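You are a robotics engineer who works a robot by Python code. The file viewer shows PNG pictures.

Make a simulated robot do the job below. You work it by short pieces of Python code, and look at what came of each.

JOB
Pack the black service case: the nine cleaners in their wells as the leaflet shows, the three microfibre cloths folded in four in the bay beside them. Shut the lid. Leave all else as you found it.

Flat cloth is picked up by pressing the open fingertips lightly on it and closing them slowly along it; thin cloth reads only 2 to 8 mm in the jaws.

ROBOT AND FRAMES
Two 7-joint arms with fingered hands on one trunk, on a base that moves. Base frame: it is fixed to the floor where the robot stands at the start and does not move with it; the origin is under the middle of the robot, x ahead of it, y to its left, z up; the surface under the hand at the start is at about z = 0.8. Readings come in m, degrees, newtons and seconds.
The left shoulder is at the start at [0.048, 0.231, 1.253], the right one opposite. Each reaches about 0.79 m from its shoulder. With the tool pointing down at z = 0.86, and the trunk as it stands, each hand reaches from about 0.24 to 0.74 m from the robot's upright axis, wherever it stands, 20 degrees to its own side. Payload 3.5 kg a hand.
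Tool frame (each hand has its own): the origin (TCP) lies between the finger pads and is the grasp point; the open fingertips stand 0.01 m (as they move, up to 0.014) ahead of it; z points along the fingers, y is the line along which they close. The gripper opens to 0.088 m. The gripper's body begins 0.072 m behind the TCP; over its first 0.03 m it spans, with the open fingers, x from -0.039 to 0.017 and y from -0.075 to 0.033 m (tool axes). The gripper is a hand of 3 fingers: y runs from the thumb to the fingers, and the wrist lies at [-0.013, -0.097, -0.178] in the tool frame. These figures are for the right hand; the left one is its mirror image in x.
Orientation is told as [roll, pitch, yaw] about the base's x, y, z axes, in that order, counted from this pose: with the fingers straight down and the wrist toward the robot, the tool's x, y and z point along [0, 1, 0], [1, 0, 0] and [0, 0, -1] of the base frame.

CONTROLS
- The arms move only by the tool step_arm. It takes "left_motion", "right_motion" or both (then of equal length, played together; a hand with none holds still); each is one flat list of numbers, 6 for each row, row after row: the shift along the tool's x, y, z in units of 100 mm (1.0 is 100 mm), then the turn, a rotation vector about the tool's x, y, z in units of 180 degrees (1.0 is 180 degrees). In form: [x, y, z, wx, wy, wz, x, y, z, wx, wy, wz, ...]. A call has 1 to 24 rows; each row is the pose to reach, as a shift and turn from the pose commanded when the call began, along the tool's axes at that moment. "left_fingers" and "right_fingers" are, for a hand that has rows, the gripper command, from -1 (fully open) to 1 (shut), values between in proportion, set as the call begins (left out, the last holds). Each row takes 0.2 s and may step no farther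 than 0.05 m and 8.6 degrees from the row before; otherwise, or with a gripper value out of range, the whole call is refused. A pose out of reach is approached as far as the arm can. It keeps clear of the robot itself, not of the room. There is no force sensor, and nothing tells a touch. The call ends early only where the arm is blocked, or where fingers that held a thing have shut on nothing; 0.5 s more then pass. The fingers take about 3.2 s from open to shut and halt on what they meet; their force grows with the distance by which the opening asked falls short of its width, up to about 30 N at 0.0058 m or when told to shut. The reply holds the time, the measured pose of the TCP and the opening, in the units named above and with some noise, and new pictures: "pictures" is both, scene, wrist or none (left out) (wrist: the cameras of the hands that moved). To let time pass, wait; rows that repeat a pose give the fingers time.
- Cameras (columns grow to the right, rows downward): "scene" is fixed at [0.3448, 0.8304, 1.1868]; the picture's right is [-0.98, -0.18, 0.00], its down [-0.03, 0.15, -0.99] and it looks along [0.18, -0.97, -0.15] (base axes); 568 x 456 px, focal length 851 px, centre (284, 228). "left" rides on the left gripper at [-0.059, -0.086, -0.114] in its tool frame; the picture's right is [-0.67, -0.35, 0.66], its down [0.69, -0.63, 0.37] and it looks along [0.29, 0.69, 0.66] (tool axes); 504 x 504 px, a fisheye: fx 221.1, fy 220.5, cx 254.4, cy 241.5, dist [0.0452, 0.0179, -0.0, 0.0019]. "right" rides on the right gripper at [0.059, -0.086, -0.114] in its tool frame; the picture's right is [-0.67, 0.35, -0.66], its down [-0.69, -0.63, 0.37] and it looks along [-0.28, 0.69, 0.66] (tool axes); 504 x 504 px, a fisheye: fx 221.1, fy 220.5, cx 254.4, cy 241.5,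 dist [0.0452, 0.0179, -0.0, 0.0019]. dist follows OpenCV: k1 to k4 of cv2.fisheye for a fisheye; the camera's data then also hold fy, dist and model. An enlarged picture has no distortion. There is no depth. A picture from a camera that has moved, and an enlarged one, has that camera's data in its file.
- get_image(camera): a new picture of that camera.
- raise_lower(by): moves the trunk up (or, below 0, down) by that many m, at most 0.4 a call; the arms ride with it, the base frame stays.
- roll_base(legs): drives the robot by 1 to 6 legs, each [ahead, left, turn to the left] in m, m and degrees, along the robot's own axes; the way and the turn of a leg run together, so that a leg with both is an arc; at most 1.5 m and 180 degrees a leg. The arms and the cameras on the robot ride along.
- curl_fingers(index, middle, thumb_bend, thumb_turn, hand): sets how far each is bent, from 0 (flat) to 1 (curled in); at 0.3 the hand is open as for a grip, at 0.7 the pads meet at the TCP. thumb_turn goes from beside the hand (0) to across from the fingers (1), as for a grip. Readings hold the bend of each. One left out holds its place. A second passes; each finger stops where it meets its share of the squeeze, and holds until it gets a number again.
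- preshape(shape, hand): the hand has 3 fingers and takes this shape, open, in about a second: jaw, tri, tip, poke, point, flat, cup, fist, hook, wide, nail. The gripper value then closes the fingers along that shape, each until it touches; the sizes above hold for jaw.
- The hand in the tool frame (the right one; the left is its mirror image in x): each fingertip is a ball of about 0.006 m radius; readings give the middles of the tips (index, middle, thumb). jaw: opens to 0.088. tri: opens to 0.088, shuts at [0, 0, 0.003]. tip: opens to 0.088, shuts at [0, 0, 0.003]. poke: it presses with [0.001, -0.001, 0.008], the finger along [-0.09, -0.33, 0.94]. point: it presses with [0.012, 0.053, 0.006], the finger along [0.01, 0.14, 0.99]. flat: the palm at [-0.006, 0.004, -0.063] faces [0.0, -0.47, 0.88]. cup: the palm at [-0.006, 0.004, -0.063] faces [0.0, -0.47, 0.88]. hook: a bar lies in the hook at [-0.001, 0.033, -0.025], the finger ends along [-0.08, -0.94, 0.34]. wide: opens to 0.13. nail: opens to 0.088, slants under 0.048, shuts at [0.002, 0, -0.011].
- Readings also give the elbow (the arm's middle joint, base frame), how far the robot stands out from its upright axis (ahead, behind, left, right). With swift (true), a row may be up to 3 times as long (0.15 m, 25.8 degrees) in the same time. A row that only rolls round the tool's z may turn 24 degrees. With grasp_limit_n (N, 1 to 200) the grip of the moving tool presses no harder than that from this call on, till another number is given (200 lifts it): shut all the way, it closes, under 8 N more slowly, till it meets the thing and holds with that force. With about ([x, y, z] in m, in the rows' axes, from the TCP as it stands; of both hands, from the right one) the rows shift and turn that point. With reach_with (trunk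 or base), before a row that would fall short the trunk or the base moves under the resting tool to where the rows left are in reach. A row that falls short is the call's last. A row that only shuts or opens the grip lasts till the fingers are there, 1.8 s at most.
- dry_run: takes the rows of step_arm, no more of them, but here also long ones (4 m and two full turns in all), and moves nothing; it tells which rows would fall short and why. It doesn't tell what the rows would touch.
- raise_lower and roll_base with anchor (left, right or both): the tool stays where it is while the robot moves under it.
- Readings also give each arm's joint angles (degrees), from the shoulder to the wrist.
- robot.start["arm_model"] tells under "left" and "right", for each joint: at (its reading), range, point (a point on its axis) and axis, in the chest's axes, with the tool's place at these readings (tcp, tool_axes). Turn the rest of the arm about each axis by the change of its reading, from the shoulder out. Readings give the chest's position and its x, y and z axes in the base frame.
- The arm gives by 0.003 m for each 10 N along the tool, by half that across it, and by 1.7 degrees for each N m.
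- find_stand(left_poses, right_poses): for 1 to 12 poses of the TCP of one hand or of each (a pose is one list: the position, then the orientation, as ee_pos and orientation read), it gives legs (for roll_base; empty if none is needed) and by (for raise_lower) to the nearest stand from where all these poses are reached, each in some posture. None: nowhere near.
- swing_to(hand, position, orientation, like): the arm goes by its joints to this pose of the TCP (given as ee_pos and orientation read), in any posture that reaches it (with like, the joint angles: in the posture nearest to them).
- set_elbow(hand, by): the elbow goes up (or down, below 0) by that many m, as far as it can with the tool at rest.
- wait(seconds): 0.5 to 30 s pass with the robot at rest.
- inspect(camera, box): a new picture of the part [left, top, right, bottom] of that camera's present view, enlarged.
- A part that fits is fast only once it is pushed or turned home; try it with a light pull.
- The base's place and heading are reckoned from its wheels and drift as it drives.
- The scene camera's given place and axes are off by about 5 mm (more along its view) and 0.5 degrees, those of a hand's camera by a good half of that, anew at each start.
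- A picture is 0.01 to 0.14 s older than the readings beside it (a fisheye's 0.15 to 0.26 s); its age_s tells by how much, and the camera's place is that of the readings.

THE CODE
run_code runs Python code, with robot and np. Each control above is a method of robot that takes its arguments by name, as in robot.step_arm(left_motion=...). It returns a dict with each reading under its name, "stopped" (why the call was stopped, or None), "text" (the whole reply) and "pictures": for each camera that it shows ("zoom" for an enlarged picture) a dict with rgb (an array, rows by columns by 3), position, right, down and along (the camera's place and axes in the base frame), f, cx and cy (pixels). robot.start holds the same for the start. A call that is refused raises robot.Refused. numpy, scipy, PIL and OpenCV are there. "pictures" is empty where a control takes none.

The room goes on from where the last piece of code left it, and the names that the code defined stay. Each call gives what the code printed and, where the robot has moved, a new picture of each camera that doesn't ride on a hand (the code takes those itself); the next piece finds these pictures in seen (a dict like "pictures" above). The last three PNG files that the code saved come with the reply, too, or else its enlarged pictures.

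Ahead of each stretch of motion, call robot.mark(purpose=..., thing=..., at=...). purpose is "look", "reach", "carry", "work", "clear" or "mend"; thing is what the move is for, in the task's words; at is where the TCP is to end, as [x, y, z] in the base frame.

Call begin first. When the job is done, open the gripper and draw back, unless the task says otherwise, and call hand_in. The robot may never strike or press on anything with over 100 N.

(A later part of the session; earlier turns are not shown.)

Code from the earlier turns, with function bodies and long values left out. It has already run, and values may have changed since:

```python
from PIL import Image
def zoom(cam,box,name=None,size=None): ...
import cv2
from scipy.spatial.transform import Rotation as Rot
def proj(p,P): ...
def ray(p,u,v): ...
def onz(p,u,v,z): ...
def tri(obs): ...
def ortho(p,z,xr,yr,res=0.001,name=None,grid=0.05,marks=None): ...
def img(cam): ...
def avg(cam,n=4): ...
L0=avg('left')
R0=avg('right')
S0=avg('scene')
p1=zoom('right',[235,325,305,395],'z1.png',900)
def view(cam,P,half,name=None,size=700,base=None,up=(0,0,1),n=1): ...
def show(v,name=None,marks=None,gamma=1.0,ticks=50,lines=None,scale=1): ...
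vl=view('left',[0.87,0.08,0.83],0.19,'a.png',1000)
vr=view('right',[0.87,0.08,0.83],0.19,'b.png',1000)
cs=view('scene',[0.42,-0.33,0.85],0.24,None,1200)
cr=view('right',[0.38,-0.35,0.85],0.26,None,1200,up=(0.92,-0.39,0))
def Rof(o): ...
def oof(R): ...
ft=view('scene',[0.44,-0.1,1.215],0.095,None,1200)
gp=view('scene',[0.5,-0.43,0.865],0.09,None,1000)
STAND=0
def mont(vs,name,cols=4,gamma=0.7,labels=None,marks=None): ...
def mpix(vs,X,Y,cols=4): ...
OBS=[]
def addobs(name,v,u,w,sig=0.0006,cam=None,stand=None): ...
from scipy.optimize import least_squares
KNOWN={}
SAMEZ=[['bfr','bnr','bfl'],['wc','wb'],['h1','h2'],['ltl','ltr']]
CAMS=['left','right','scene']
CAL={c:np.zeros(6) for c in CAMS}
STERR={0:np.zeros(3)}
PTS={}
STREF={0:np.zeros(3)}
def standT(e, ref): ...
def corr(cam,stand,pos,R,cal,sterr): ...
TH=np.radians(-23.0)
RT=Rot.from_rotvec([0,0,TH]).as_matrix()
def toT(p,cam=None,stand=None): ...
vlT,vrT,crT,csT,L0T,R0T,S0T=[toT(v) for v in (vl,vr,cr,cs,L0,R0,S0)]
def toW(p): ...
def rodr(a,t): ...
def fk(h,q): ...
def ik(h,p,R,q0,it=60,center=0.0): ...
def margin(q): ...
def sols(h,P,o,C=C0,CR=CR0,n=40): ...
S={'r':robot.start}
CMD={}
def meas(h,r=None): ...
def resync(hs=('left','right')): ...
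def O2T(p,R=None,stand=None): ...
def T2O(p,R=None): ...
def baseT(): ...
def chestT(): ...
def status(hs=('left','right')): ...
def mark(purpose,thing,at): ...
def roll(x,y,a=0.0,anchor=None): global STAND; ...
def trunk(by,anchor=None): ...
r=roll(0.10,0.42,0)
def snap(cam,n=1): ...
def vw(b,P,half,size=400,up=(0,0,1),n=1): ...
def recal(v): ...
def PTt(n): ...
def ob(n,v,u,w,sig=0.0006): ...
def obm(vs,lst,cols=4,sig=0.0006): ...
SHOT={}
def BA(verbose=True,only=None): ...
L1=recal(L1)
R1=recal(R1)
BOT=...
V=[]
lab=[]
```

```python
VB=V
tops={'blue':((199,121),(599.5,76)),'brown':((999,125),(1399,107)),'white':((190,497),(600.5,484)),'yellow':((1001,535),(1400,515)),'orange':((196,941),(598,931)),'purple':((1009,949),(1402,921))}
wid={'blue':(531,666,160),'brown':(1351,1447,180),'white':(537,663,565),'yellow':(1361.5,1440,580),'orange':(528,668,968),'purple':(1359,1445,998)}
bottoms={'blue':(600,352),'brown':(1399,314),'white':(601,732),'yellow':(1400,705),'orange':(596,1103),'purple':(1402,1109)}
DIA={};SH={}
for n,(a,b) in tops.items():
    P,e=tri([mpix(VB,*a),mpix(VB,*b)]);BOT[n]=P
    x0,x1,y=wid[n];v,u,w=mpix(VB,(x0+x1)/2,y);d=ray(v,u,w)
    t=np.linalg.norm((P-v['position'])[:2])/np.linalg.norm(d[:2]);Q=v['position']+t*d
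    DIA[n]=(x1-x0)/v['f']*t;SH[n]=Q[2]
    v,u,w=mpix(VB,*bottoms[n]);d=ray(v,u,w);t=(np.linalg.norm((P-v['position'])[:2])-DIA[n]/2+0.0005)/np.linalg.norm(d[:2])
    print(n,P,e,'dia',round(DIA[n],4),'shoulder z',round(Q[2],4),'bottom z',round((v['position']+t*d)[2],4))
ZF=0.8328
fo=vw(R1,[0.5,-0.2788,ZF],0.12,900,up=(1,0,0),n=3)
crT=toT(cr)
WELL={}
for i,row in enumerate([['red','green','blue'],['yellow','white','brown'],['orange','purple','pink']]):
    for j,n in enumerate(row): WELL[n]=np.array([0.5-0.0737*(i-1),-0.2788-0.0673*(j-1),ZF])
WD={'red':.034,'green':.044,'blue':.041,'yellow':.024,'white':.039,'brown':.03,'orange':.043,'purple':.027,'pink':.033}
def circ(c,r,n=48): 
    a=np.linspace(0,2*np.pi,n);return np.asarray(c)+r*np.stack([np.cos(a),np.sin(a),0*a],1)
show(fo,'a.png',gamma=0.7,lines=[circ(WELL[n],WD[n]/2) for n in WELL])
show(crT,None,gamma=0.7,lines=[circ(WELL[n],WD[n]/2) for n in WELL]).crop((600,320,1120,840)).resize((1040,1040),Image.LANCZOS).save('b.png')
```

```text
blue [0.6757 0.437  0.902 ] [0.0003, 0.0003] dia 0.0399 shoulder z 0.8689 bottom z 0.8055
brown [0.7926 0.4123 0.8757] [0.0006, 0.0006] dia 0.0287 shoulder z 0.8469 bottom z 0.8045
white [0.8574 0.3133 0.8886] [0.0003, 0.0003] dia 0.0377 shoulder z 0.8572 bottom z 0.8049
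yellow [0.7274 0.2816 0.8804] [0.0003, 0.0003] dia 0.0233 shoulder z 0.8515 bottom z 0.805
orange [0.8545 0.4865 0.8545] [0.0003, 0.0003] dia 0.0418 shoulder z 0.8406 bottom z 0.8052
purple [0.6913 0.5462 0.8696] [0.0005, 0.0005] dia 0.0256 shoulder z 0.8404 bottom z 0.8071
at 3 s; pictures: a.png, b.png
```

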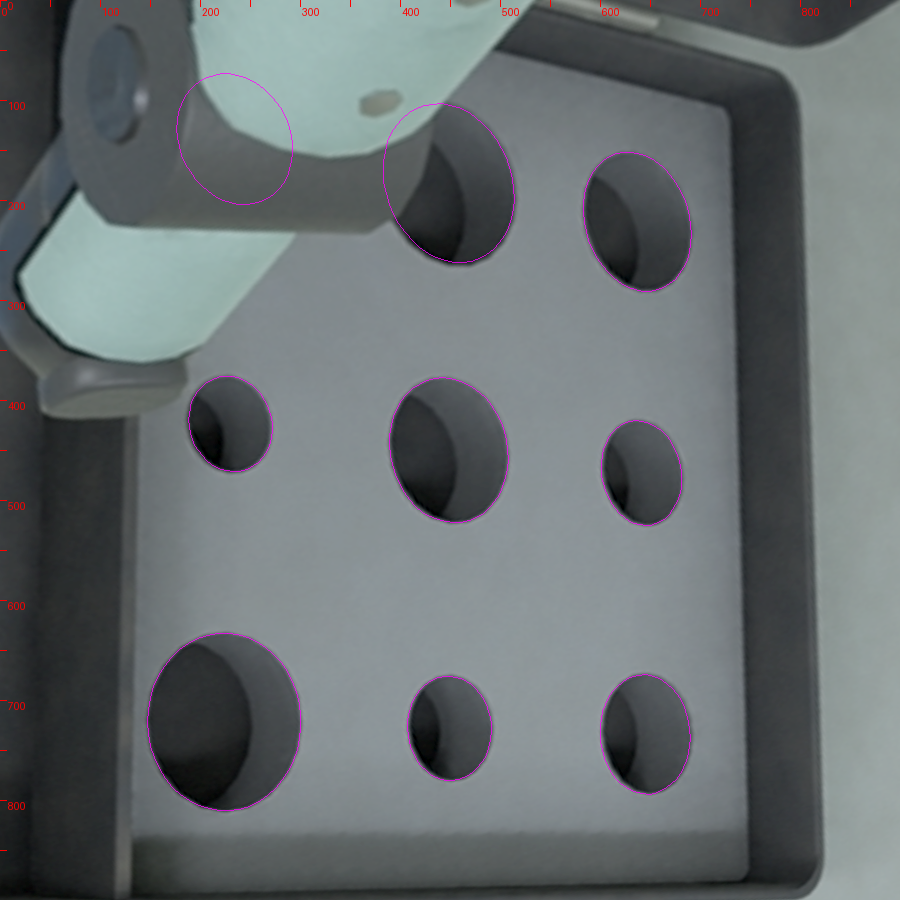

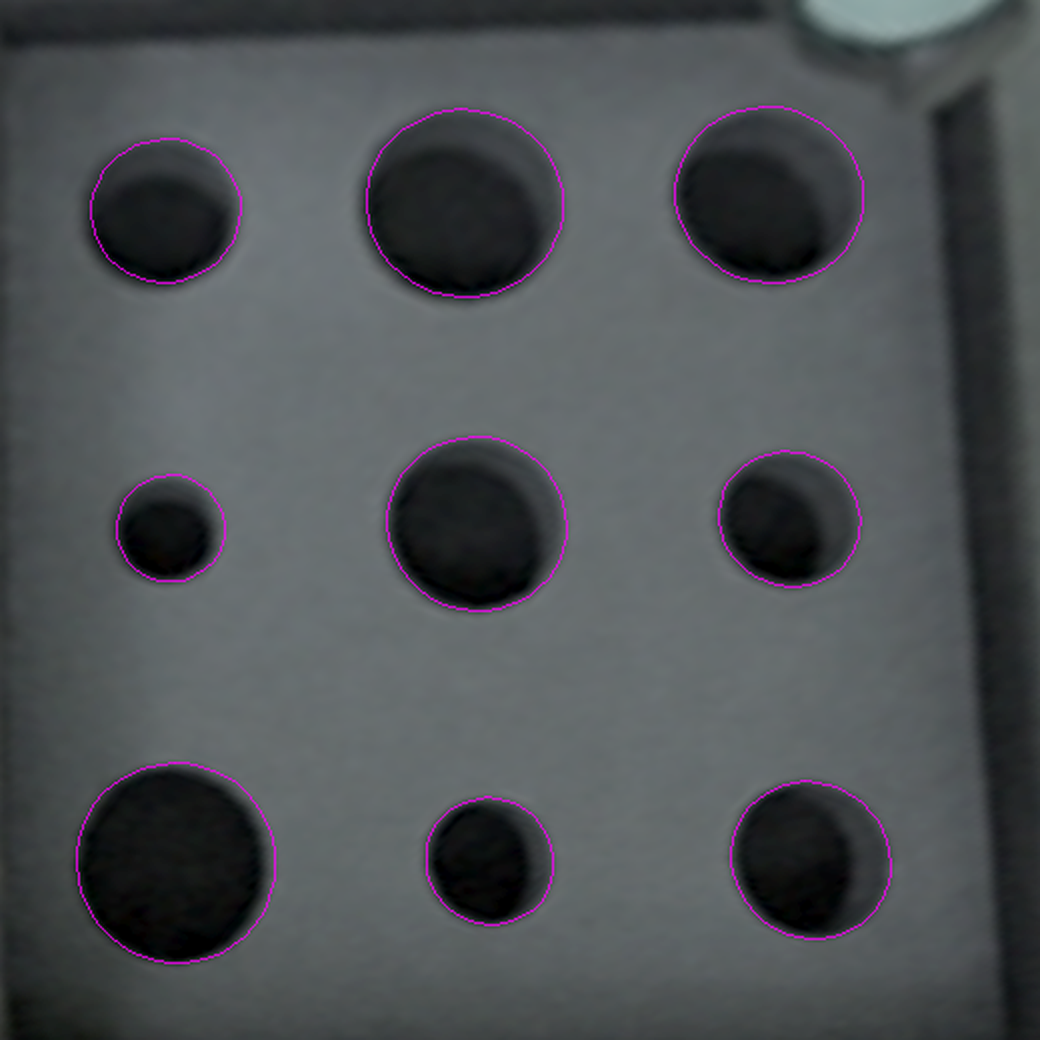

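```python
status()
C,CR=chestT()
qR=np.array(S['r']['right_joint angles'])
for P,o in [([0.55,0.2,1.15],[0,0,20]),([0.56,0.16,1.2],[0,0,10])]:
    ss=sols('right',P,o,C,CR,60)
    for q in ss:
        path=[C+CR@fk('right',qR+(q-qR)*t)[0] for t in np.linspace(0,1,9)]
        print(P,q.round(0),round(margin(q)),(C+CR@fk('right',q)[2][3]).round(2),np.min(path,0).round(2),np.max(path,0).round(2))
# yaw range on each branch at the wells, from a stand at (0.02,-0.15)
Cw=C+[0.02-0.10,-0.15-0.42,-0.1]
for q0 in ([66,63,-67,126,70,-87,98],[91,66,-96,126,-153,70,-112]):
    for yaw in(-60,-30,0,30,60,90):
        q,e=ik('right',CR.T@(np.array([0.5,-0.28,0.88])-Cw),CR.T@Rof([0,0,yaw]),q0,100,0.5);print(yaw,q.round(0),round(e,4),round(margin(q)),(Cw+CR@fk('right',q)[2][3]).round(2))
```

```text
t 3.1 stopped None base [0.102 0.416 0.141] trunk [-0.301, 0.153] out [0.53, 0.26, 0.32, 0.54]
  left [0.5687 0.3926 1.1961] [ 0.   0.2 -0.1] err mm [0. 0. 0.] w 0.0877 q [122.4, 39.3, -88.4, 100.6, 111.0, -91.9, 116.9] elb [0.4  0.68 1.41]
  right [0.4828 0.0063 1.1957] [0.1 0.2 0. ] err mm [0. 0. 0.] w 0.0877 q [34.7, 134.3, -30.0, 121.5, -76.3, 48.3, -172.3] elb [ 0.1  -0.05  1.42]
[0.55, 0.2, 1.15] [ 64.  77. -37. 124. 104. -92.  69.] 20 [ 0.31 -0.08  1.25] [0.48 0.01 1.15] [0.65 0.2  1.37]
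[0.55, 0.2, 1.15] [ 82.  85. -61. 124. 103. -77.  66.] 20 [ 0.29 -0.08  1.31] [0.48 0.01 1.15] [0.64 0.2  1.36]
[0.55, 0.2, 1.15] [111.  87. -96. 125. 101. -61.  63.] 19 [ 0.28 -0.06  1.36] [0.48 0.01 1.15] [0.64 0.2  1.33]
[0.55, 0.2, 1.15] [  96.   87.  -78.  125. -116.   69. -153.] 19 [ 0.29 -0.07  1.34] [0.48 0.01 1.15] [0.55 0.2  1.2 ]
[0.55, 0.2, 1.15] [-36. 139.  46. 116. 111. -42.  51.] 8 [ 0.25 -0.02  1.42] [0.48 0.01 1.15] [0.63 0.2  1.32]
[0.55, 0.2, 1.15] [ -32.  141.   40.  117.  -87.   38. -151.] 6 [ 0.25 -0.01  1.43] [0.48 0.01 1.15] [0.55 0.2  1.2 ]
[0.55, 0.2, 1.15] [  51.   57.  -14.  123. -157.  123.  172.] 0 [ 0.34 -0.04  1.15] [0.48 0.01 1.14] [0.57 0.2  1.2 ]
[0.55, 0.2, 1.15] [ 48.  36.   1. 123. 156. 164. 128.] 0 [0.37 0.04 1.08] [ 0.35 -0.07  1.15] [0.59 0.23 1.5 ]
[0.55, 0.2, 1.15] [139. -23. 130. 124.  79.  99.  57.] 0 [0.33 0.41 1.36] [-0.01 -0.13  1.15] [0.55 0.28 1.54]
[0.55, 0.2, 1.15] [139. -23. 130. 124. -40. -99. -62.] 0 [0.33 0.41 1.36] [-0.   -0.25  1.15] [0.55 0.26 1.68]
[0.56, 0.16, 1.2] [ 88.  89. -61. 119. 110. -85.  70.] 25 [ 0.28 -0.08  1.33] [0.48 0.01 1.2 ] [0.64 0.16 1.39]
[0.56, 0.16, 1.2] [ 103.   91.  -79.  120. -114.   77. -156.] 16 [ 0.27 -0.07  1.35] [0.48 0.01 1.18] [0.56 0.16 1.2 ]
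[0.56, 0.16, 1.2] [-30. 136.  45. 111. 119. -54.  54.] 11 [ 0.23 -0.03  1.42] [0.48 0.01 1.2 ] [0.64 0.16 1.37]
[0.56, 0.16, 1.2] [ -25.  138.   38.  111.  -85.   50. -155.] 9 [ 0.23 -0.02  1.43] [0.48 0.01 1.2 ] [0.56 0.16 1.21]
[0.56, 0.16, 1.2] [ 127.  -23.  107.  119.  -35. -113.  -42.] 0 [0.36 0.39 1.33] [ 0.08 -0.22  1.2 ] [0.56 0.25 1.69]
[0.56, 0.16, 1.2] [100. -23.  75. 119.  58. 151.  48.] 0 [0.39 0.36 1.23] [ 0.15 -0.09  1.2 ] [0.56 0.26 1.49]
[0.56, 0.16, 1.2] [  57.   62.  -12.  118. -158.  130.  172.] 0 [ 0.34 -0.05  1.19] [0.48 0.01 1.19] [0.58 0.16 1.21]
[0.56, 0.16, 1.2] [ 100.  -23.   75.  119.    3. -151.   -7.] 0 [0.39 0.36 1.23] [ 0.27 -0.16  1.2 ] [0.56 0.23 1.67]
[0.56, 0.16, 1.2] [ 55.  47.  -0. 117. 163. 164. 137.] 0 [ 0.37 -0.    1.14] [ 0.35 -0.09  1.2 ] [0.58 0.22 1.53]
[0.56, 0.16, 1.2] [125. -23. 105. 119.  70. 116.  63.] 0 [0.36 0.39 1.32] [ 0.05 -0.13  1.2 ] [0.56 0.28 1.54]
-60 [ 117.   29. -126.  100.  114.  -84.  172.] 0.0001 0 [ 0.35 -0.38  1.26]
-30 [  85.   46.  -87.  112.   87. -110.  153.] 0.0 19 [ 0.35 -0.51  1.14]
0 [  62.   51.  -62.  117.   69. -100.  108.] 0.0 27 [ 0.3  -0.56  1.05]
30 [ 59.  57. -58. 115.  72. -73.  63.] 0.0 29 [ 0.28 -0.59  1.06]
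60 [ 57.  57. -54. 105.  96. -65.  13.] 0.0 39 [ 0.28 -0.59  1.06]
90 [ 55.  48. -45.  91. 120. -85. -22.] 0.0 44 [ 0.29 -0.56  1.03]
-60 [ 114.   31. -121.  100. -120.   89.  -59.] 0.0 26 [ 0.36 -0.4   1.25]
-30 [ 112.   40. -119.  111. -138.   80.  -70.] 0.0 26 [ 0.35 -0.45  1.25]
0 [  99.   54. -108.  117. -152.   70.  -96.] 0.0 12 [ 0.33 -0.53  1.21]
30 [  92.   62. -101.  115. -140.   46. -127.] 0.0 24 [ 0.31 -0.57  1.19]
60 [ 115.   55. -134.  108.  -84.    5. -172.] 0.0209 0 [ 0.32 -0.52  1.27]
90 [ 118.   41. -146.   91. -145.  -41. -104.] 0.0 1 [ 0.34 -0.46  1.27]
at 3 s; pictures: none, as the robot has not moved
```

```python
def swing(h,P,o,like=None):
    p,R=T2O(P,Rof(o));kw={} if like is None else {'like':[float(x) for x in like]}
    r=robot.swing_to(hand=h,position=[float(x) for x in p],orientation=[float(x) for x in oof(R)],**kw);S['r']=r
    CMD[h]=(p,R) if r['stopped'] is None else meas(h);return r
mark('reach','blue cleaner',[0.675,0.436,0.885])
r=swing('right',[0.54,0.17,1.17],[0,0,15],[66,78,-40,124,104,-90,72]);status()
r=trunk(-0.12);print(r['text']);status()
```

```text
t 7.8 stopped None base [0.102 0.416 0.141] trunk [-0.301, 0.153] out [0.53, 0.26, 0.32, 0.57]
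  left [0.5676 0.391  1.1964] [-0.   0.1 -0.1] err mm [-1.1 -1.6  0.3] w 0.0877 q [122.5, 39.2, -88.4, 100.8, 110.9, -91.9, 117.1] elb [0.4  0.68 1.41]
  right [0.5397 0.1702 1.1699] [-0.2 -0.1 15. ] err mm [-0.3  0.2 -0.1] w 0.0877 q [67.2, 84.7, -38.8, 125.2, 108.0, -90.7, 71.5] elb [ 0.28 -0.09  1.28]
time: 9.8
left_ee_pos: [0.6804, 0.1477, 1.0776]
left_orientation: [0.1, 0.1, -23.3]
left_width: 0.0877
left_shape: jaw
left_bend: [0.3, 0.3, 0.3, 0.97]
left_fingertips: [[-0.0049, 0.0483, 0.0015], [0.0086, 0.0491, 0.0031], [0.0003, -0.0499, 0.0007]]
left_joint angles: [138.7, 42.9, -94.0, 108.4, 115.5, -89.3, 122.0]
left_elbow: [0.661, 0.473, 1.317]
right_ee_pos: [0.5675, -0.0444, 1.0518]
right_orientation: [-0.1, 0.0, -8.3]
right_width: 0.0877
right_shape: jaw
right_bend: [0.3, 0.3, 0.3, 0.97]
right_fingertips: [[0.0051, 0.0489, 0.0024], [-0.0086, 0.0497, 0.0032], [0.0003, -0.05, 0.001]]
right_joint angles: [75.9, 96.0, -37.9, 132.9, 113.0, -86.6, 73.2]
right_elbow: [0.228, -0.191, 1.177]
trunk travel left (down, up): [-0.181, 0.273]
robot x, y, heading: [0.263, 0.3543, -23.2]
stands out: [0.53, 0.26, 0.33, 0.58]
chest position: [0.2916, 0.3405, 1.1014]
chest axes: [[0.8995, -0.3889, -0.1994], [0.397, 0.9178, 0.0012], [0.1826, -0.0802, 0.9799]]
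t 9.8 stopped None base [0.102 0.416 0.141] trunk [-0.181, 0.273] out [0.53, 0.26, 0.33, 0.58]
  left [0.5667 0.3913 1.0776] [0.1 0.1 0. ] err mm [0. 0. 0.] w 0.0877 q [138.7, 42.9, -94.0, 108.4, 115.5, -89.3, 122.0] elb [0.42 0.68 1.32]
  right [0.5392 0.1702 1.0518] [-0.1  0.  15. ] err mm [0. 0. 0.] w 0.0877 q [75.9, 96.0, -37.9, 132.9, 113.0, -86.6, 73.2] elb [ 0.29 -0.1   1.18]
at 10 s; pictures: scene
```

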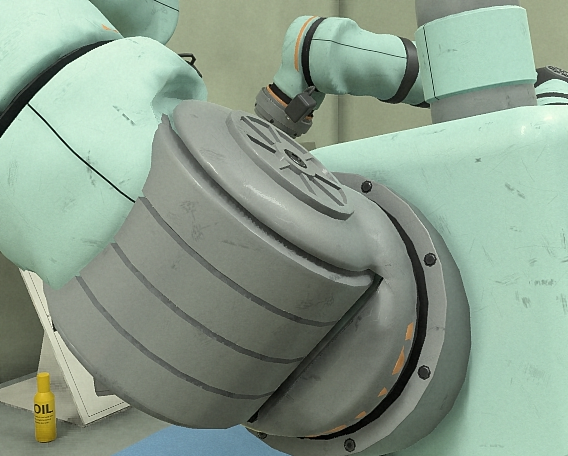

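```python
def cur(h):
    p,R=O2T(*CMD[h]);return np.r_[p,oof(R)]
def act(h):
    p,R=O2T(*meas(h));return np.r_[p,oof(R)]
def W(P,o=None,v=0.22,t=None): return dict(P=None if P is None else np.array(P,float),o=None if o is None else np.array([0,0,o] if np.isscalar(o) else o,float),v=v,t=t)
def traj(h,wps,smooth=0.5):
    x=cur(h);X=[x];T=[0]
    for w in wps:
        y=X[-1].copy()
        if w['P'] is not None: y[:3]=w['P']
        if w['o'] is not None: y[3:]=w['o']
        ang=np.degrees(Rot.from_matrix(Rof(y[3:])@Rof(X[-1][3:]).T).magnitude())
        ang=max(ang,np.abs(y[3:]-X[-1][3:]).max())
        dt=max(np.linalg.norm(y[:3]-X[-1][:3])/w['v'],ang/38.,w['t'] or 0,0.02)
        X.append(y);T.append(T[-1]+dt)
    X=np.array(X);T=np.array(T);dt=0.02;k=int(round(smooth/dt))
    n=int(np.ceil((T[-1]+smooth*0.8)/0.2-1e-6))
    ts=np.arange(-k-1,int(round(n*0.2/dt))+k+2)*dt
    Y=np.stack([np.interp(ts,T+0.4*smooth,X[:,j]) for j in range(6)],1)
    if k>2:
        w=np.hanning(k+1+(k%2));w/=w.sum();Y=np.stack([np.convolve(Y[:,j],w,'same') for j in range(6)],1)
    out=np.stack([np.interp(np.arange(1,n+1)*0.2,ts,Y[:,j]) for j in range(6)],1);out[-1]=X[-1]
    return out
def rows(h,X):
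    p0,R0=CMD[h];out=[]
    for x in X:
        p,R=T2O(x[:3],Rof(x[3:]));out+=list(R0.T@(p-p0)/0.1)+list(Rot.from_matrix(R0.T@R).as_rotvec()/np.pi)
    return [float(a) for a in out]
def gcmd(w): return float(np.clip(1-2*w/0.088,-1,1))
def play(Xs,f={},lim=None,dry=False,quiet=False,**kw0):
    n=max(len(X) for X in Xs.values())
    Xs={h:np.vstack([X]+[X[-1:]]*(n-len(X))) for h,X in Xs.items()}
    if dry:
        idx=np.unique(np.linspace(0,n-1,min(n,24)).round().astype(int))
        print(n,'rows;',robot.dry_run(**{h+'_motion':rows(h,X[idx]) for h,X in Xs.items()})['text']);return
    m=int(np.ceil(n/24));cuts=np.linspace(0,n,m+1).round().astype(int) if kw0.pop('even',False) else list(range(0,n,24))+[n]
    for a,b in zip(cuts[:-1],cuts[1:]):
        kw={h+'_motion':rows(h,X[a:b]) for h,X in Xs.items()};kw.update(kw0)
        if a==0:
            for h,w in f.items():
                if w is not None: kw[h+'_fingers']=gcmd(w)
            if lim: kw['grasp_limit_n']=lim
        r=robot.step_arm(**kw);S['r']=r
        for h,X in Xs.items(): CMD[h]=T2O(X[b-1,:3],Rof(X[b-1,3:]))
        if r['stopped'] or 'short' in r['text']:
            print('!!',r['stopped'],r['text']);resync(list(Xs));break
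    if not quiet: status(list(Xs))
    return r
def go(left=None,right=None,lf=None,rf=None,smooth=0.5,**kw):
    Xs={h:traj(h,w,smooth) for h,w in(('left',left),('right',right)) if w is not None}
    return play(Xs,{'left':lf,'right':rf},**kw)
def grip(lw=None,rw=None,lim=None,n=1,**kw):
    Xs={h:np.array([cur(h)]*n) for h,w in(('left',lw),('right',rw)) if w is not None}
    return play(Xs,{'left':lw,'right':rw},lim=lim,**kw)
def reach(h,P,o,C=None,CR=None,q0=None):
    if C is None: C,CR=chestT()
    o=[0,0,o] if np.isscalar(o) else o
    q,e=ik(h,CR.T@(np.array(P)-C),CR.T@Rof(o),S['r'][h+'_joint angles'] if q0 is None else q0,100,0.3)
    print(h,np.round(P,3),o,q.round(0),'err',round(e,4),'margin',round(margin(q)),'elbow',(C+CR@fk(h,q)[2][3]).round(2))
reach('right',[0.6757,0.437,0.88],25);reach('left',[0.7926,0.4123,0.842],-20);reach('right',[0.857,0.313,0.85],10);reach('left',[0.8545,0.4865,0.845],-10)
go(left=[W([0.74,0.64,1.02],-15)],right=[W([0.58,0.25,1.03],20,t=0.9),W([0.665,0.425,0.96],25)],dry=True)
```

```text
right [0.676 0.437 0.88 ] [0, 0, 25] [ 81.  32. -61.  91.  72. -85.  75.] err 0.0 margin 53 elbow [0.48 0.12 1.03]
left [0.793 0.412 0.842] [0, 0, -20] [ 84.  19. -58.  51.  69. -67.  49.] err 0.0 margin 42 elbow [0.49 0.64 1.03]
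right [0.857 0.313 0.85 ] [0, 0, 10] [ 87.  17. -41.  26.  64. -62.  31.] err 0.0001 margin 24 elbow [0.49 0.2  1.05]
left [0.854 0.486 0.845] [0, 0, -10] [ 91.  11. -49.  16.  69. -57.  29.] err 0.0001 margin 14 elbow [0.49 0.59 1.06]
12 rows; every row is in reach
left fingertips at the last pose, as now bent (base frame): [[0.974, 0.274, 1.018], [0.983, 0.284, 1.017], [0.899, 0.339, 1.019]]
right fingertips at the last pose, as now bent (base frame): [[0.834, 0.146, 0.957], [0.835, 0.132, 0.956], [0.735, 0.138, 0.958]]
at 10 s; pictures: scene
```

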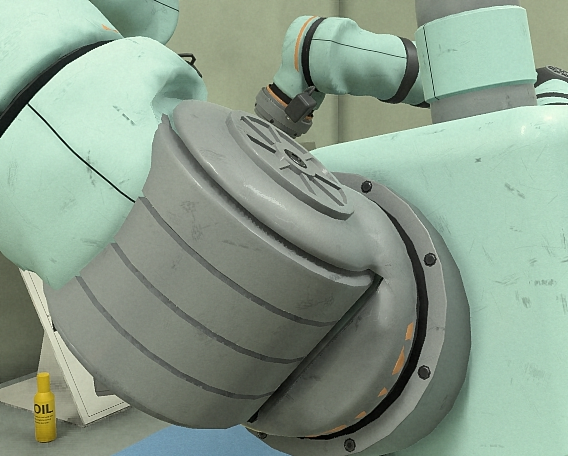

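```python
def tcp_for(h,P,yaw,dx=None):
    # TCP that puts a cylinder's axis at P into the V of the fingers
    dx=(-0.0015 if h=='right' else 0.0015) if dx is None else dx
    return np.array(P,float)-Rof([0,0,yaw])@np.array([dx,0,0])
Pb=tcp_for('right',[*BOT['blue'][:2],0.94],25)
mark('reach','blue cleaner',[Pb[0],Pb[1],0.88])
go(left=[W([0.74,0.63,1.02],-15)],right=[W([0.58,0.25,1.03],20,t=0.9),W(Pb+[0,0,0.02],25),W(Pb)],rf=0.060,lf=0.048)
L2=snap('left',2);R2=snap('right',2)
V=[];lab=[];mk=[]
for b,ns in((L2,'yfr lbl ltl ytop blue brown white orange purple'),(R2,'bfl yfr lbl ltl ytop blue brown white orange purple bfr')):
    for n in ns.split():
        P=BOT[n] if n in BOT else PTt(n)
        V.append(vw(b,P,0.03,300));lab.append(n+' '+b['cam']);mk.append([P])
mont(V,'c.png',labels=lab,marks=mk)
show(R2,'a.png',scale=2)
```

```text
t 13.1 stopped None base [0.102 0.416 0.141] trunk [-0.181, 0.273] out [0.7, 0.26, 0.5, 0.36]
  left [0.7403 0.6307 1.0198] [ -0.3   0.1 -15.1] err mm [ 0.3  0.7 -0.2] w 0.0464 q [106.8, 68.8, -84.6, 88.5, 105.3, -66.0, 50.7] elb [0.41 0.84 1.2 ]
  right [0.6768 0.4386 0.9382] [ 0.1  0.1 25.1] err mm [ 1.8  0.2 -1.8] w 0.0608 q [88.1, 34.1, -60.0, 92.6, 81.0, -89.9, 76.9] elb [0.49 0.12 1.07]
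at 13 s; pictures: scene, c.png, a.png
```

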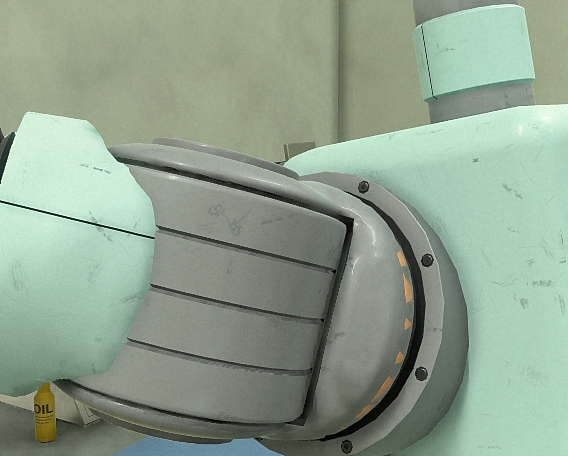

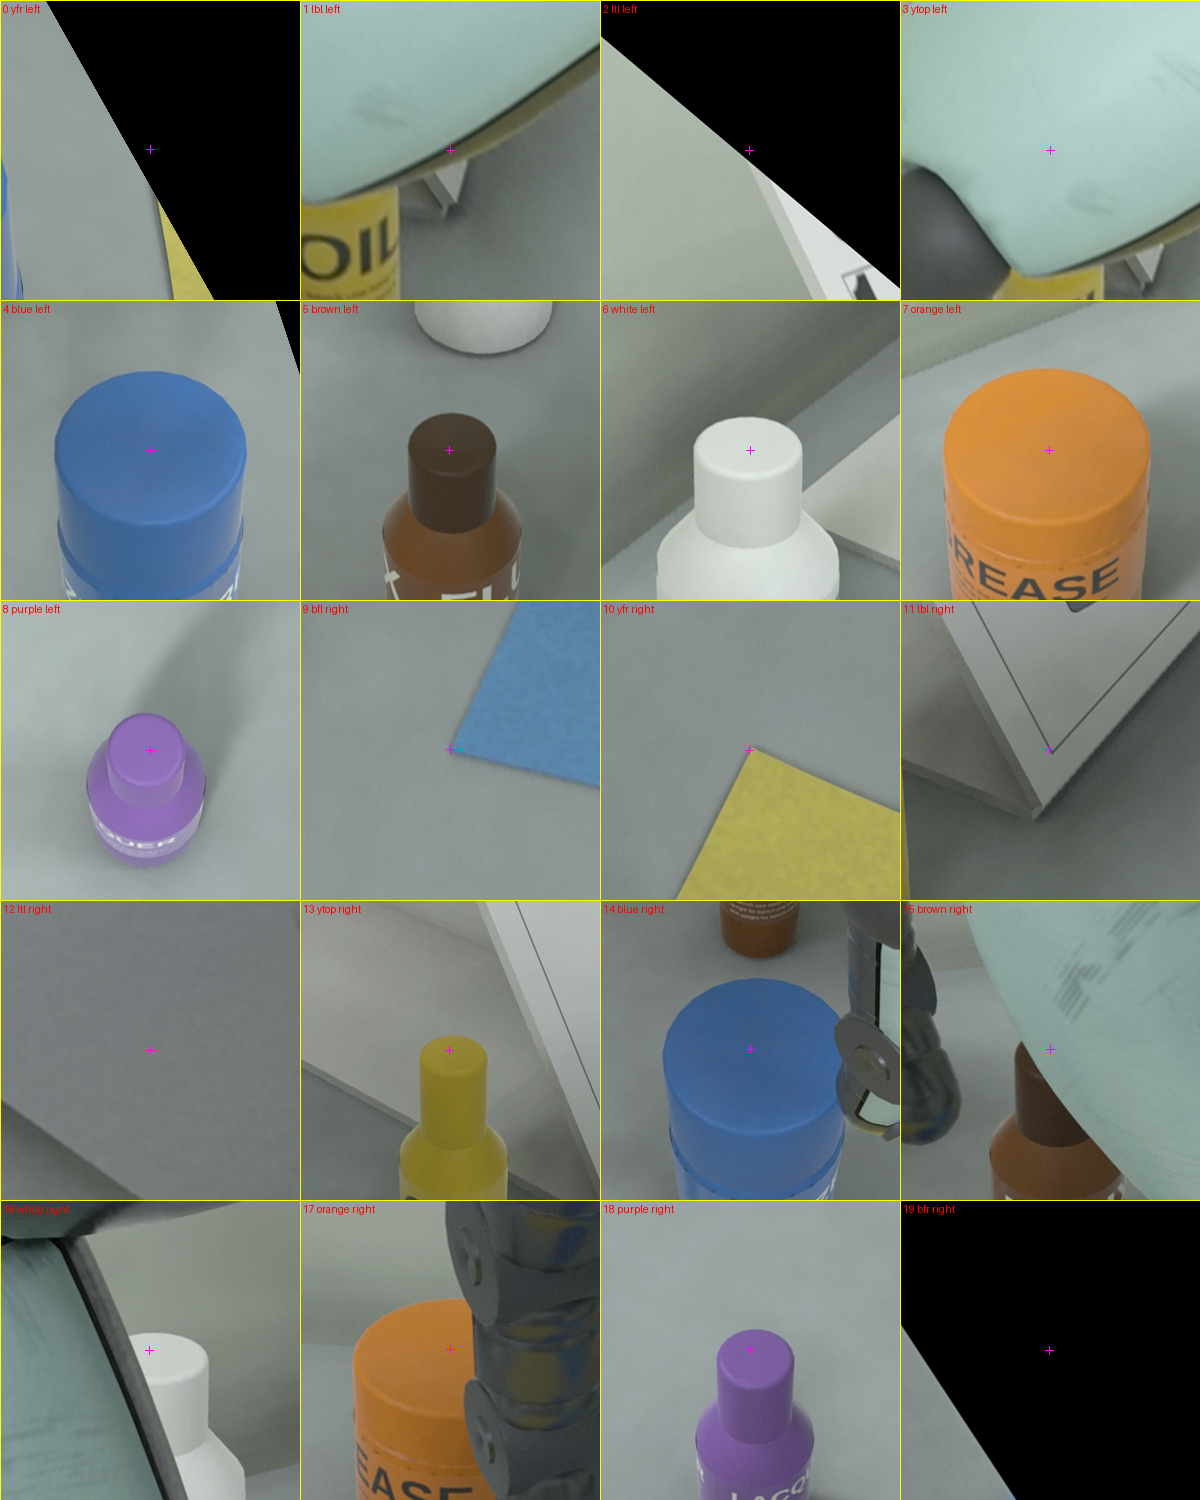

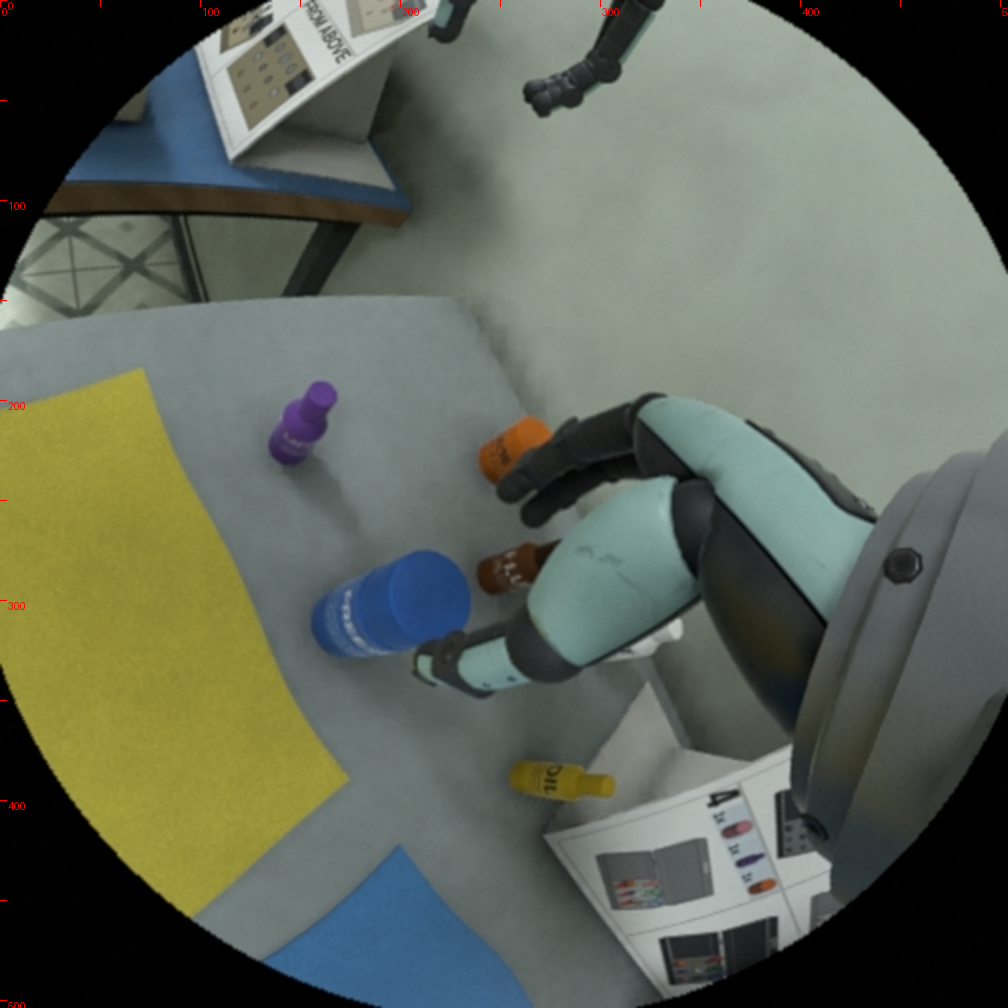

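```python
for n,(a,b) in tops.items():
    if n=='yellow': continue
    for X in (a,b):
        v,u,w=mpix(VB,*X);ob(n,v,u,w,0.0008)
obm(V,[('blue',151,447),('brown',452,443),('white',748,447),('orange',1047,443),('purple',146,749),('bfl',451,750),('yfr',751,747),('lbl',1053,753),('ytop',454,1052),('blue',757,1054),('purple',756,1355)],sig=0.0012)
BA(only=['blue','brown','white','orange','purple','ytop','bfl','wc'])
for n in('blue','brown','white','orange','purple'): BOT[n]=PTt(n)
BOT['yellow']=PTt('ytop')
Pb=tcp_for('right',[*BOT['blue'][:2],0.882],25)
go(right=[W(Pb,25,v=0.12)])
grip(rw=0,lim=12)
print(S['r']['right_fingertips'])
```

```text
left [-1.9  0.9  6.1] [-0.01 -0.11  0.14] +- [0.6 0.6 0.9] [0.1 0.1 0.1]
right [ 0.7 -1.2  4.9] [-0.23  0.1   0.01] +- [0.6 0.6 0.9] [0.11 0.1  0.08]
scene [-0.1 -3.   2.1] [-0.09 -0.13 -0.04] +- [1.9 1.9 2.4] [0.1 0.1 0.1]
stand 1 [ -7.  -11.5] 0.36
bfl [0.6329 0.3102 0.8057] [1.1 1.  1. ]
blue [0.6755 0.4365 0.902 ] [1.2 1.1 1. ]
brown [0.7924 0.4117 0.8765] [1.3 1.2 1.2]
orange [0.8553 0.4862 0.8543] [1.5 1.3 1.4]
purple [0.6921 0.5462 0.869 ] [1.4 1.2 1.2]
wc [ 0.4999 -0.2789  0.8331] [0.9 1.  1.2]
white [0.8578 0.3131 0.8884] [1.3 1.1 1.2]
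ytop [0.7273 0.2813 0.8812] [1.1 1.  1. ]
rms 0.65 [('iL', 'scene', 0, 2.8), ('iR', 'right', 0, 1.8), ('iL', 'left', 0, 1.4), ('thL', 'left', 0, 1.2), ('thL', 'scene', 0, 1.1), ('blue', 'left', 1, 1.0)]
t 14.7 stopped None base [0.102 0.416 0.162] trunk [-0.181, 0.273] out [0.7, 0.26, 0.5, 0.36]
  right [0.676  0.4381 0.8802] [ 0.1  0.1 25.2] err mm [ 1.1  0.2 -1.8] w 0.0608 q [82.1, 32.5, -62.3, 92.0, 72.7, -84.6, 75.8] elb [0.48 0.12 1.04]
t 16.6 stopped None base [0.102 0.416 0.162] trunk [-0.181, 0.273] out [0.7, 0.26, 0.5, 0.36]
  right [0.676  0.438  0.8801] [ 0.1  0.1 25.2] err mm [ 1.2  0.1 -1.9] w 0.0328 q [82.1, 32.5, -62.3, 92.0, 72.7, -84.6, 75.8] elb [0.48 0.12 1.04]
[[0.0043, 0.0202, 0.0032], [-0.0093, 0.0204, 0.003], [0.0004, -0.0241, 0.0026]]
at 17 s; pictures: scene
```

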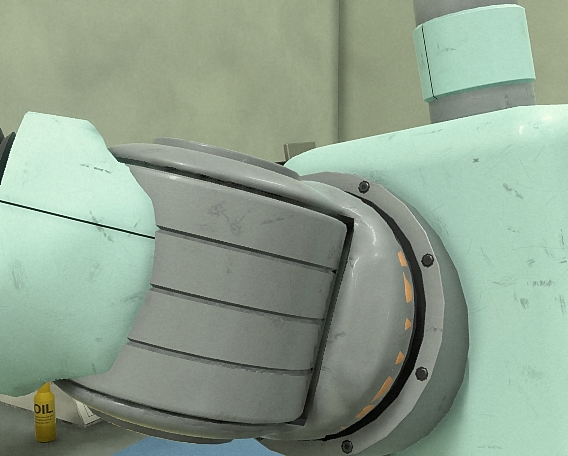

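```python
ZT=0.8043
def cyl_lines(v,c,a,r,h):
    """bottom circle, top circle and the two silhouette lines of a cylinder; c bottom centre, a axis"""
    a=a/np.linalg.norm(a);e1=np.cross(a,[1,0.1,0]);e1/=np.linalg.norm(e1);e2=np.cross(a,e1)
    t=np.linspace(0,2*np.pi,60)[:,None];ring=r*(np.cos(t)*e1+np.sin(t)*e2)
    o=v['position']-c;o=o-(o@a)*a;D=np.linalg.norm(o);o/=D;s=np.cross(a,o);ca=r/D;sa=np.sqrt(1-ca*ca)
    L=[np.array([c+r*(ca*o+k*sa*s)+a*z for z in np.linspace(0,h,10)]) for k in(-1,1)]
    return [c+ring,c+ring+a*h]+L
R3=snap('right');L3=snap('left')
c=np.array([*BOT['blue'][:2],ZT]);UP=np.array([0,0,1.])
v1=vw(R3,c+[0,0,0.045],0.055,700,n=2);v2=vw(L3,c+[0,0,0.045],0.055,700,n=2)
M=Image.new('RGB',(1400,700))
for i,v in enumerate((v1,v2)): M.paste(show(v,lines=cyl_lines(v,c,UP,DIA['blue']/2,0.0655)),(700*i,0))
M.save('a.png')
```

```text
at 17 s; pictures: a.png
```

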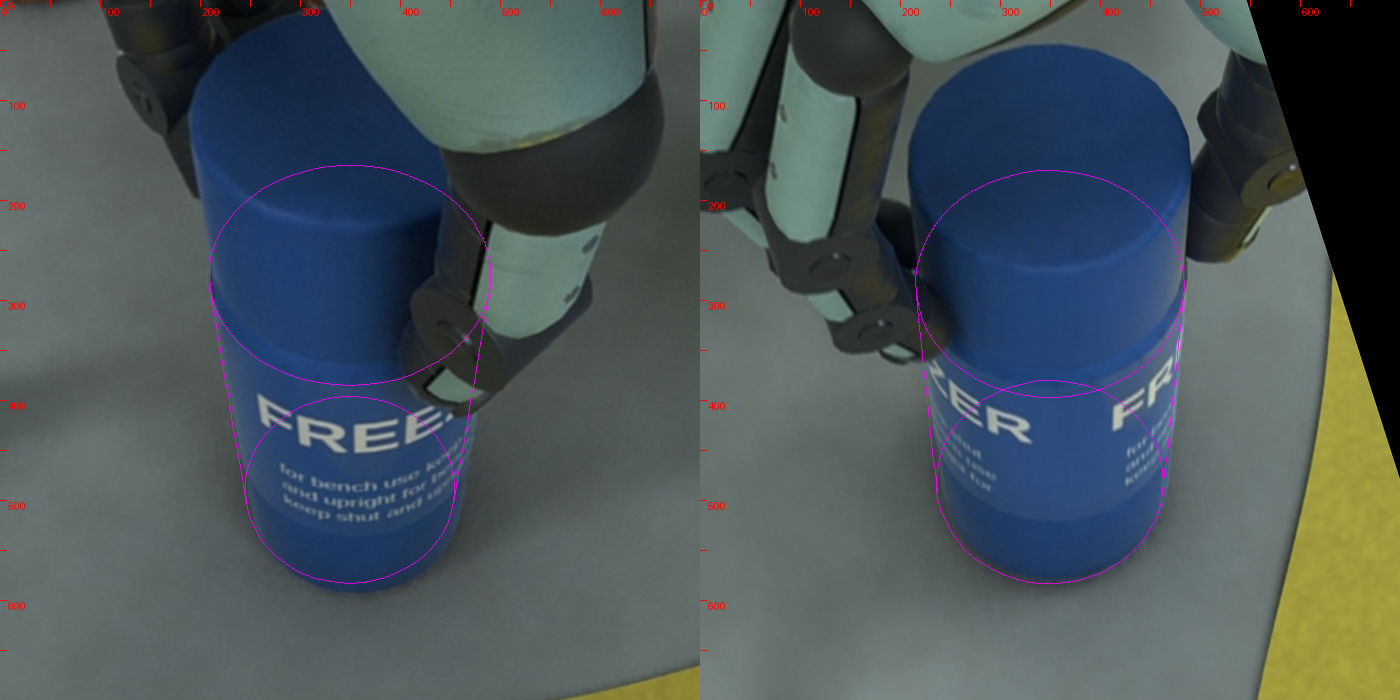

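```python
HELD={}
def hold(h,name,c):
    p,R=O2T(*meas(h));HELD[h]=dict(name=name,c=R.T@(np.array(c)-p),a=R.T@UP)
hold('right','blue',[*BOT['blue'][:2],ZT]);print(HELD)
resync()
Pn=tcp_for('left',[*BOT['brown'][:2],0.905],-20)
mark('reach','brown cleaner',[Pn[0],Pn[1],0.843])
p=cur('right')[:3]
go(right=[W(p+[0,0,0.05],v=0.15),W([0.63,0.37,1.0],22),W([0.55,0.20,1.03],10)],left=[W(None,t=0.7),W(Pn+[-0.01,0.03,0.05],-20),W(Pn)])
L4=snap('left');R4=snap('right')
c=np.array([*BOT['brown'][:2],ZT])
def heldT(h):
    p,R=O2T(*meas(h));return p+R@HELD[h]['c'],R@HELD[h]['a']
cb,ab=heldT('right')
v1=vw(L4,c+[0,0,0.04],0.05,700);v2=vw(R4,cb+[0,0,0.04],0.055,700)
M=Image.new('RGB',(1400,700))
M.paste(show(v1,lines=cyl_lines(v1,c,UP,DIA['brown']/2,0.0426),marks=[BOT['brown']]),(0,0))
M.paste(show(v2,lines=cyl_lines(v2,cb,ab,DIA['blue']/2,0.0655)),(700,0));M.save('a.png')
print(S['r']['left_fingertips'],S['r']['right_fingertips'])
```

```text
{'right': {'name': 'blue', 'c': array([-0.0012, -0.001 ,  0.0758]), 'a': array([ 0.0017, -0.0017, -1.    ])}}
t 20.1 stopped None base [0.102 0.416 0.162] trunk [-0.181, 0.273] out [0.75, 0.26, 0.31, 0.56]
  left [0.7919 0.4107 0.9043] [  0.3  -0.1 -20.1] err mm [ 0.   0.4 -0.7] w 0.0464 q [103.5, 27.5, -89.2, 57.0, 94.0, -56.7, 55.0] elb [0.5  0.65 1.13]
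  right [0.5486 0.2003 1.0302] [ 0.1 -0.3 10. ] err mm [-1.4  0.3  0.2] w 0.0316 q [80.7, 87.4, -44.8, 135.0, 106.2, -93.8, 89.4] elb [ 0.33 -0.08  1.16]
[[-0.0051, 0.0291, 0.003], [0.0096, 0.0291, 0.0035], [0.0002, -0.031, 0.0015]] [[0.0043, 0.0202, 0.0032], [-0.0102, 0.0196, 0.0029], [-0.0003, -0.0257, 0.0024]]
at 20 s; pictures: scene, a.png
```

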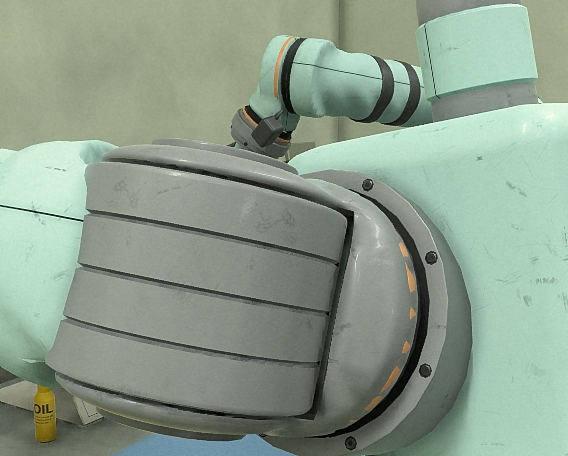

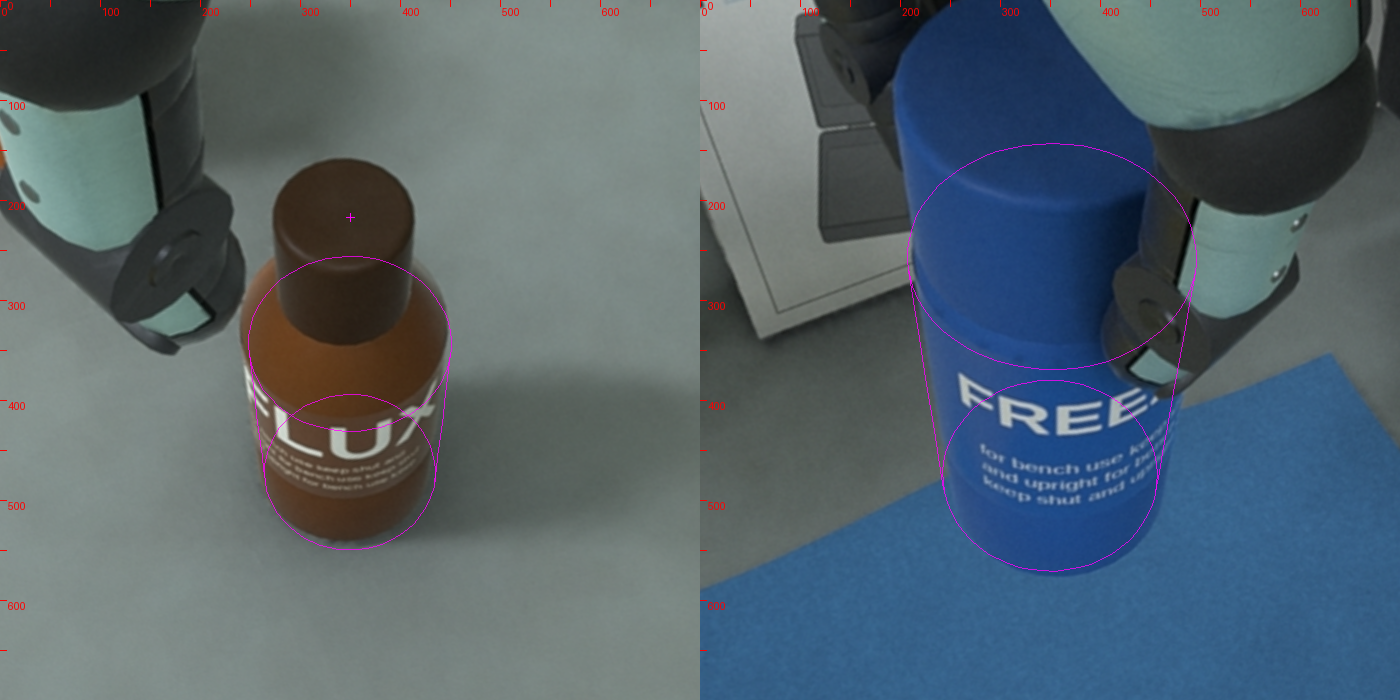

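```python
BOT['brown']=BOT['brown']+[0.0002,0.0009,0]
resync()
Pn=tcp_for('left',[*BOT['brown'][:2],0.8435],-20)
go(left=[W(Pn,-20,v=0.12)])
grip(lw=0,lim=10)
print(S['r']['left_fingertips'])
hold('left','brown',[*BOT['brown'][:2],ZT]);print(HELD['left'])
mark('carry','brown cleaner',[0.5,-0.346,0.85])
go(left=[W(Pn+[0,0,0.06],v=0.15),W([0.72,0.43,0.99],-22),W([0.58,0.50,1.03],-25)])
L4=snap('left');R4=snap('right')
cb,ab=heldT('left')
v1=vw(L4,cb+[0,0,0.025],0.04,700);v2=vw(R4,cb+[0,0,0.03],0.05,700)
M=Image.new('RGB',(1400,700))
for i,v in enumerate((v1,v2)): M.paste(show(v,lines=cyl_lines(v,cb,ab,DIA['brown']/2,0.0426)),(700*i,0))
M.save('a.png');print(S['r']['left_fingertips'])
```

```text
t 22.3 stopped None base [0.102 0.416 0.162] trunk [-0.181, 0.273] out [0.75, 0.26, 0.31, 0.56]
  left [0.792  0.4103 0.8443] [ -0.1   0.3 -20. ] err mm [-0.1 -0.9  0.8] w 0.0464 q [97.8, 24.0, -89.8, 52.9, 88.8, -51.5, 53.9] elb [0.49 0.64 1.09]
t 24.1 stopped None base [0.102 0.416 0.162] trunk [-0.181, 0.273] out [0.74, 0.26, 0.31, 0.56]
  left [0.792  0.4103 0.8443] [ -0.1   0.3 -20. ] err mm [-0.1 -0.9  0.8] w 0.023 q [97.8, 24.0, -89.8, 52.9, 88.8, -51.5, 53.9] elb [0.49 0.64 1.09]
[[-0.0051, 0.0166, 0.0022], [0.0092, 0.0162, 0.003], [-0.0003, -0.0192, 0.0018]]
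{'name': 'brown', 'c': array([ 0.0024, -0.    ,  0.04  ]), 'a': array([-0.0017, -0.0052, -1.    ])}
t 26.7 stopped None base [0.102 0.416 0.162] trunk [-0.181, 0.273] out [0.53, 0.26, 0.48, 0.56]
  left [0.5792 0.5001 1.0309] [ -0.1   0.2 -24.8] err mm [-0.8  0.1  0.9] w 0.023 q [120.3, 68.7, -88.5, 123.6, 99.8, -70.8, 83.0] elb [0.4  0.82 1.25]
[[-0.0051, 0.0166, 0.0022], [0.0092, 0.0162, 0.003], [-0.0003, -0.0192, 0.0018]]
at 27 s; pictures: scene, a.png
```

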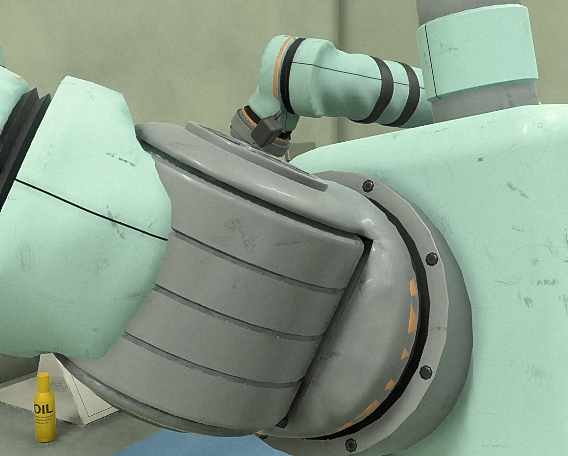

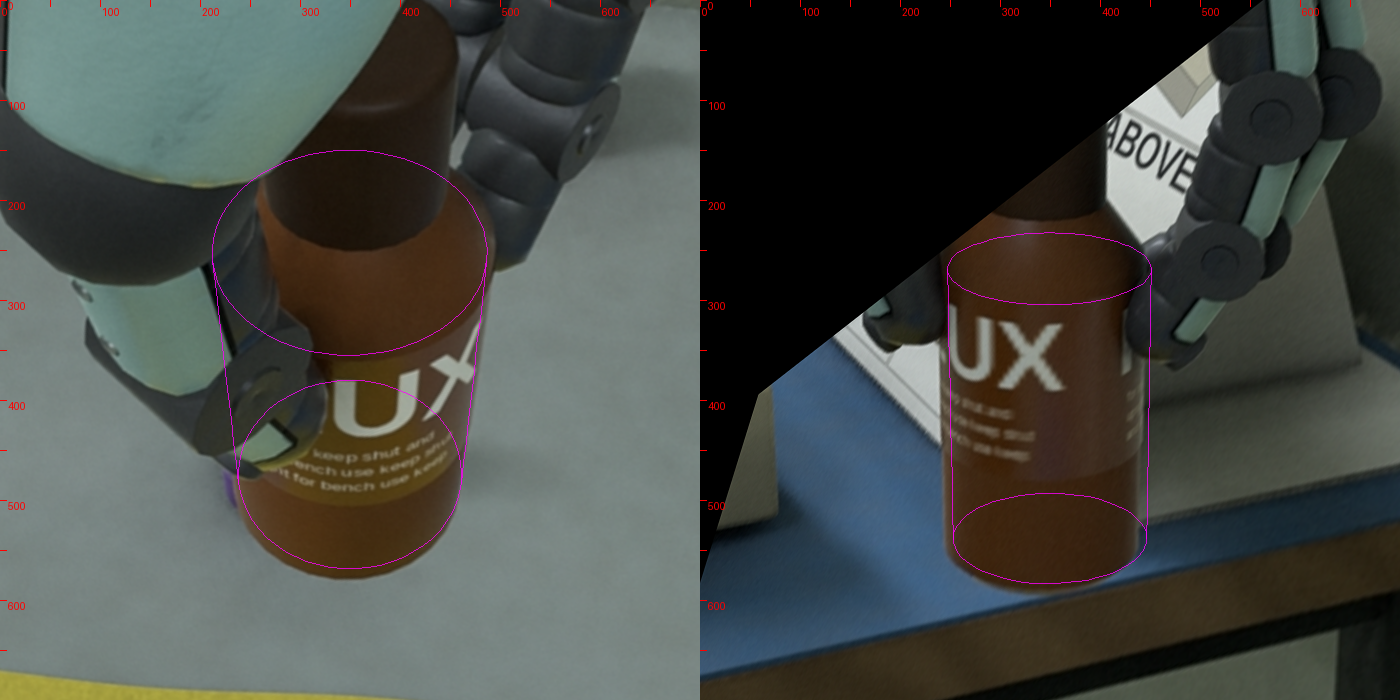

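```python
R0T,S0T,L0T=toT(R0),toT(S0),toT(L0);csT=toT(cs);ftT=toT(ft)
def line2d(obs):
    A=np.zeros((2,2));b=np.zeros(2)
    for p,u,v in obs:
        d=ray(p,u,v)[:2];d/=np.linalg.norm(d);M=np.eye(2)-np.outer(d,d);A+=M;b+=M@p['position'][:2]
    return np.linalg.solve(A,b)
print('wall corner',line2d([(ftT,497,700),(R0T,760/2,745/2)]))
# lid outline: intersect scene rays with the planes of its two ends
def ony(p,u,v,y):
    d=ray(p,u,v);return p['position']+d*(y-p['position'][1])/d[1]
for n,u,v,y in [('left rim top',473,339,0.008),('left back top',405,350,0.008),('left back bottom',452,683,0.008),('left rim bottom',520,684,0.008),('right rim top',747,307,-0.386),('right rim bot',784,580,-0.386),('latch top l',568,288,-0.159),('latch top r',632,284,-0.219)]:
    print(n,ony(S0T,u/2-.25,v/2-.25,y))
p1['cam']='right';p1['stand']=0;p1T=toT(p1);s=504/900
for z in (0.90,0.905,0.91): print('green top',onz(p1T,325*s,300*s,z))
gpT=toT(gp)
print('green base',onz(gpT,705,478,ZT),onz(gpT,620,490,ZT))
```

```text
wall corner [ 0.9653 -0.786 ]
left rim top [0.6592 0.008  1.0954]
left back top [0.7162 0.008  1.0853]
left back bottom [0.6794 0.008  0.8603]
left rim bottom [0.6228 0.008  0.8689]
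right rim top [ 0.6649 -0.386   1.0944]
right rim bot [ 0.6253 -0.386   0.8635]
latch top l [ 0.6957 -0.159   1.1198]
latch top r [ 0.6768 -0.219   1.1207]
green top [ 0.7036 -0.4395  0.9   ]
green top [ 0.7001 -0.4366  0.905 ]
green top [ 0.6966 -0.4338  0.91  ]
green base [ 0.7245 -0.4483  0.8043] [ 0.7353 -0.4297  0.8043]
at 27 s; pictures: none, as the robot has not moved
```

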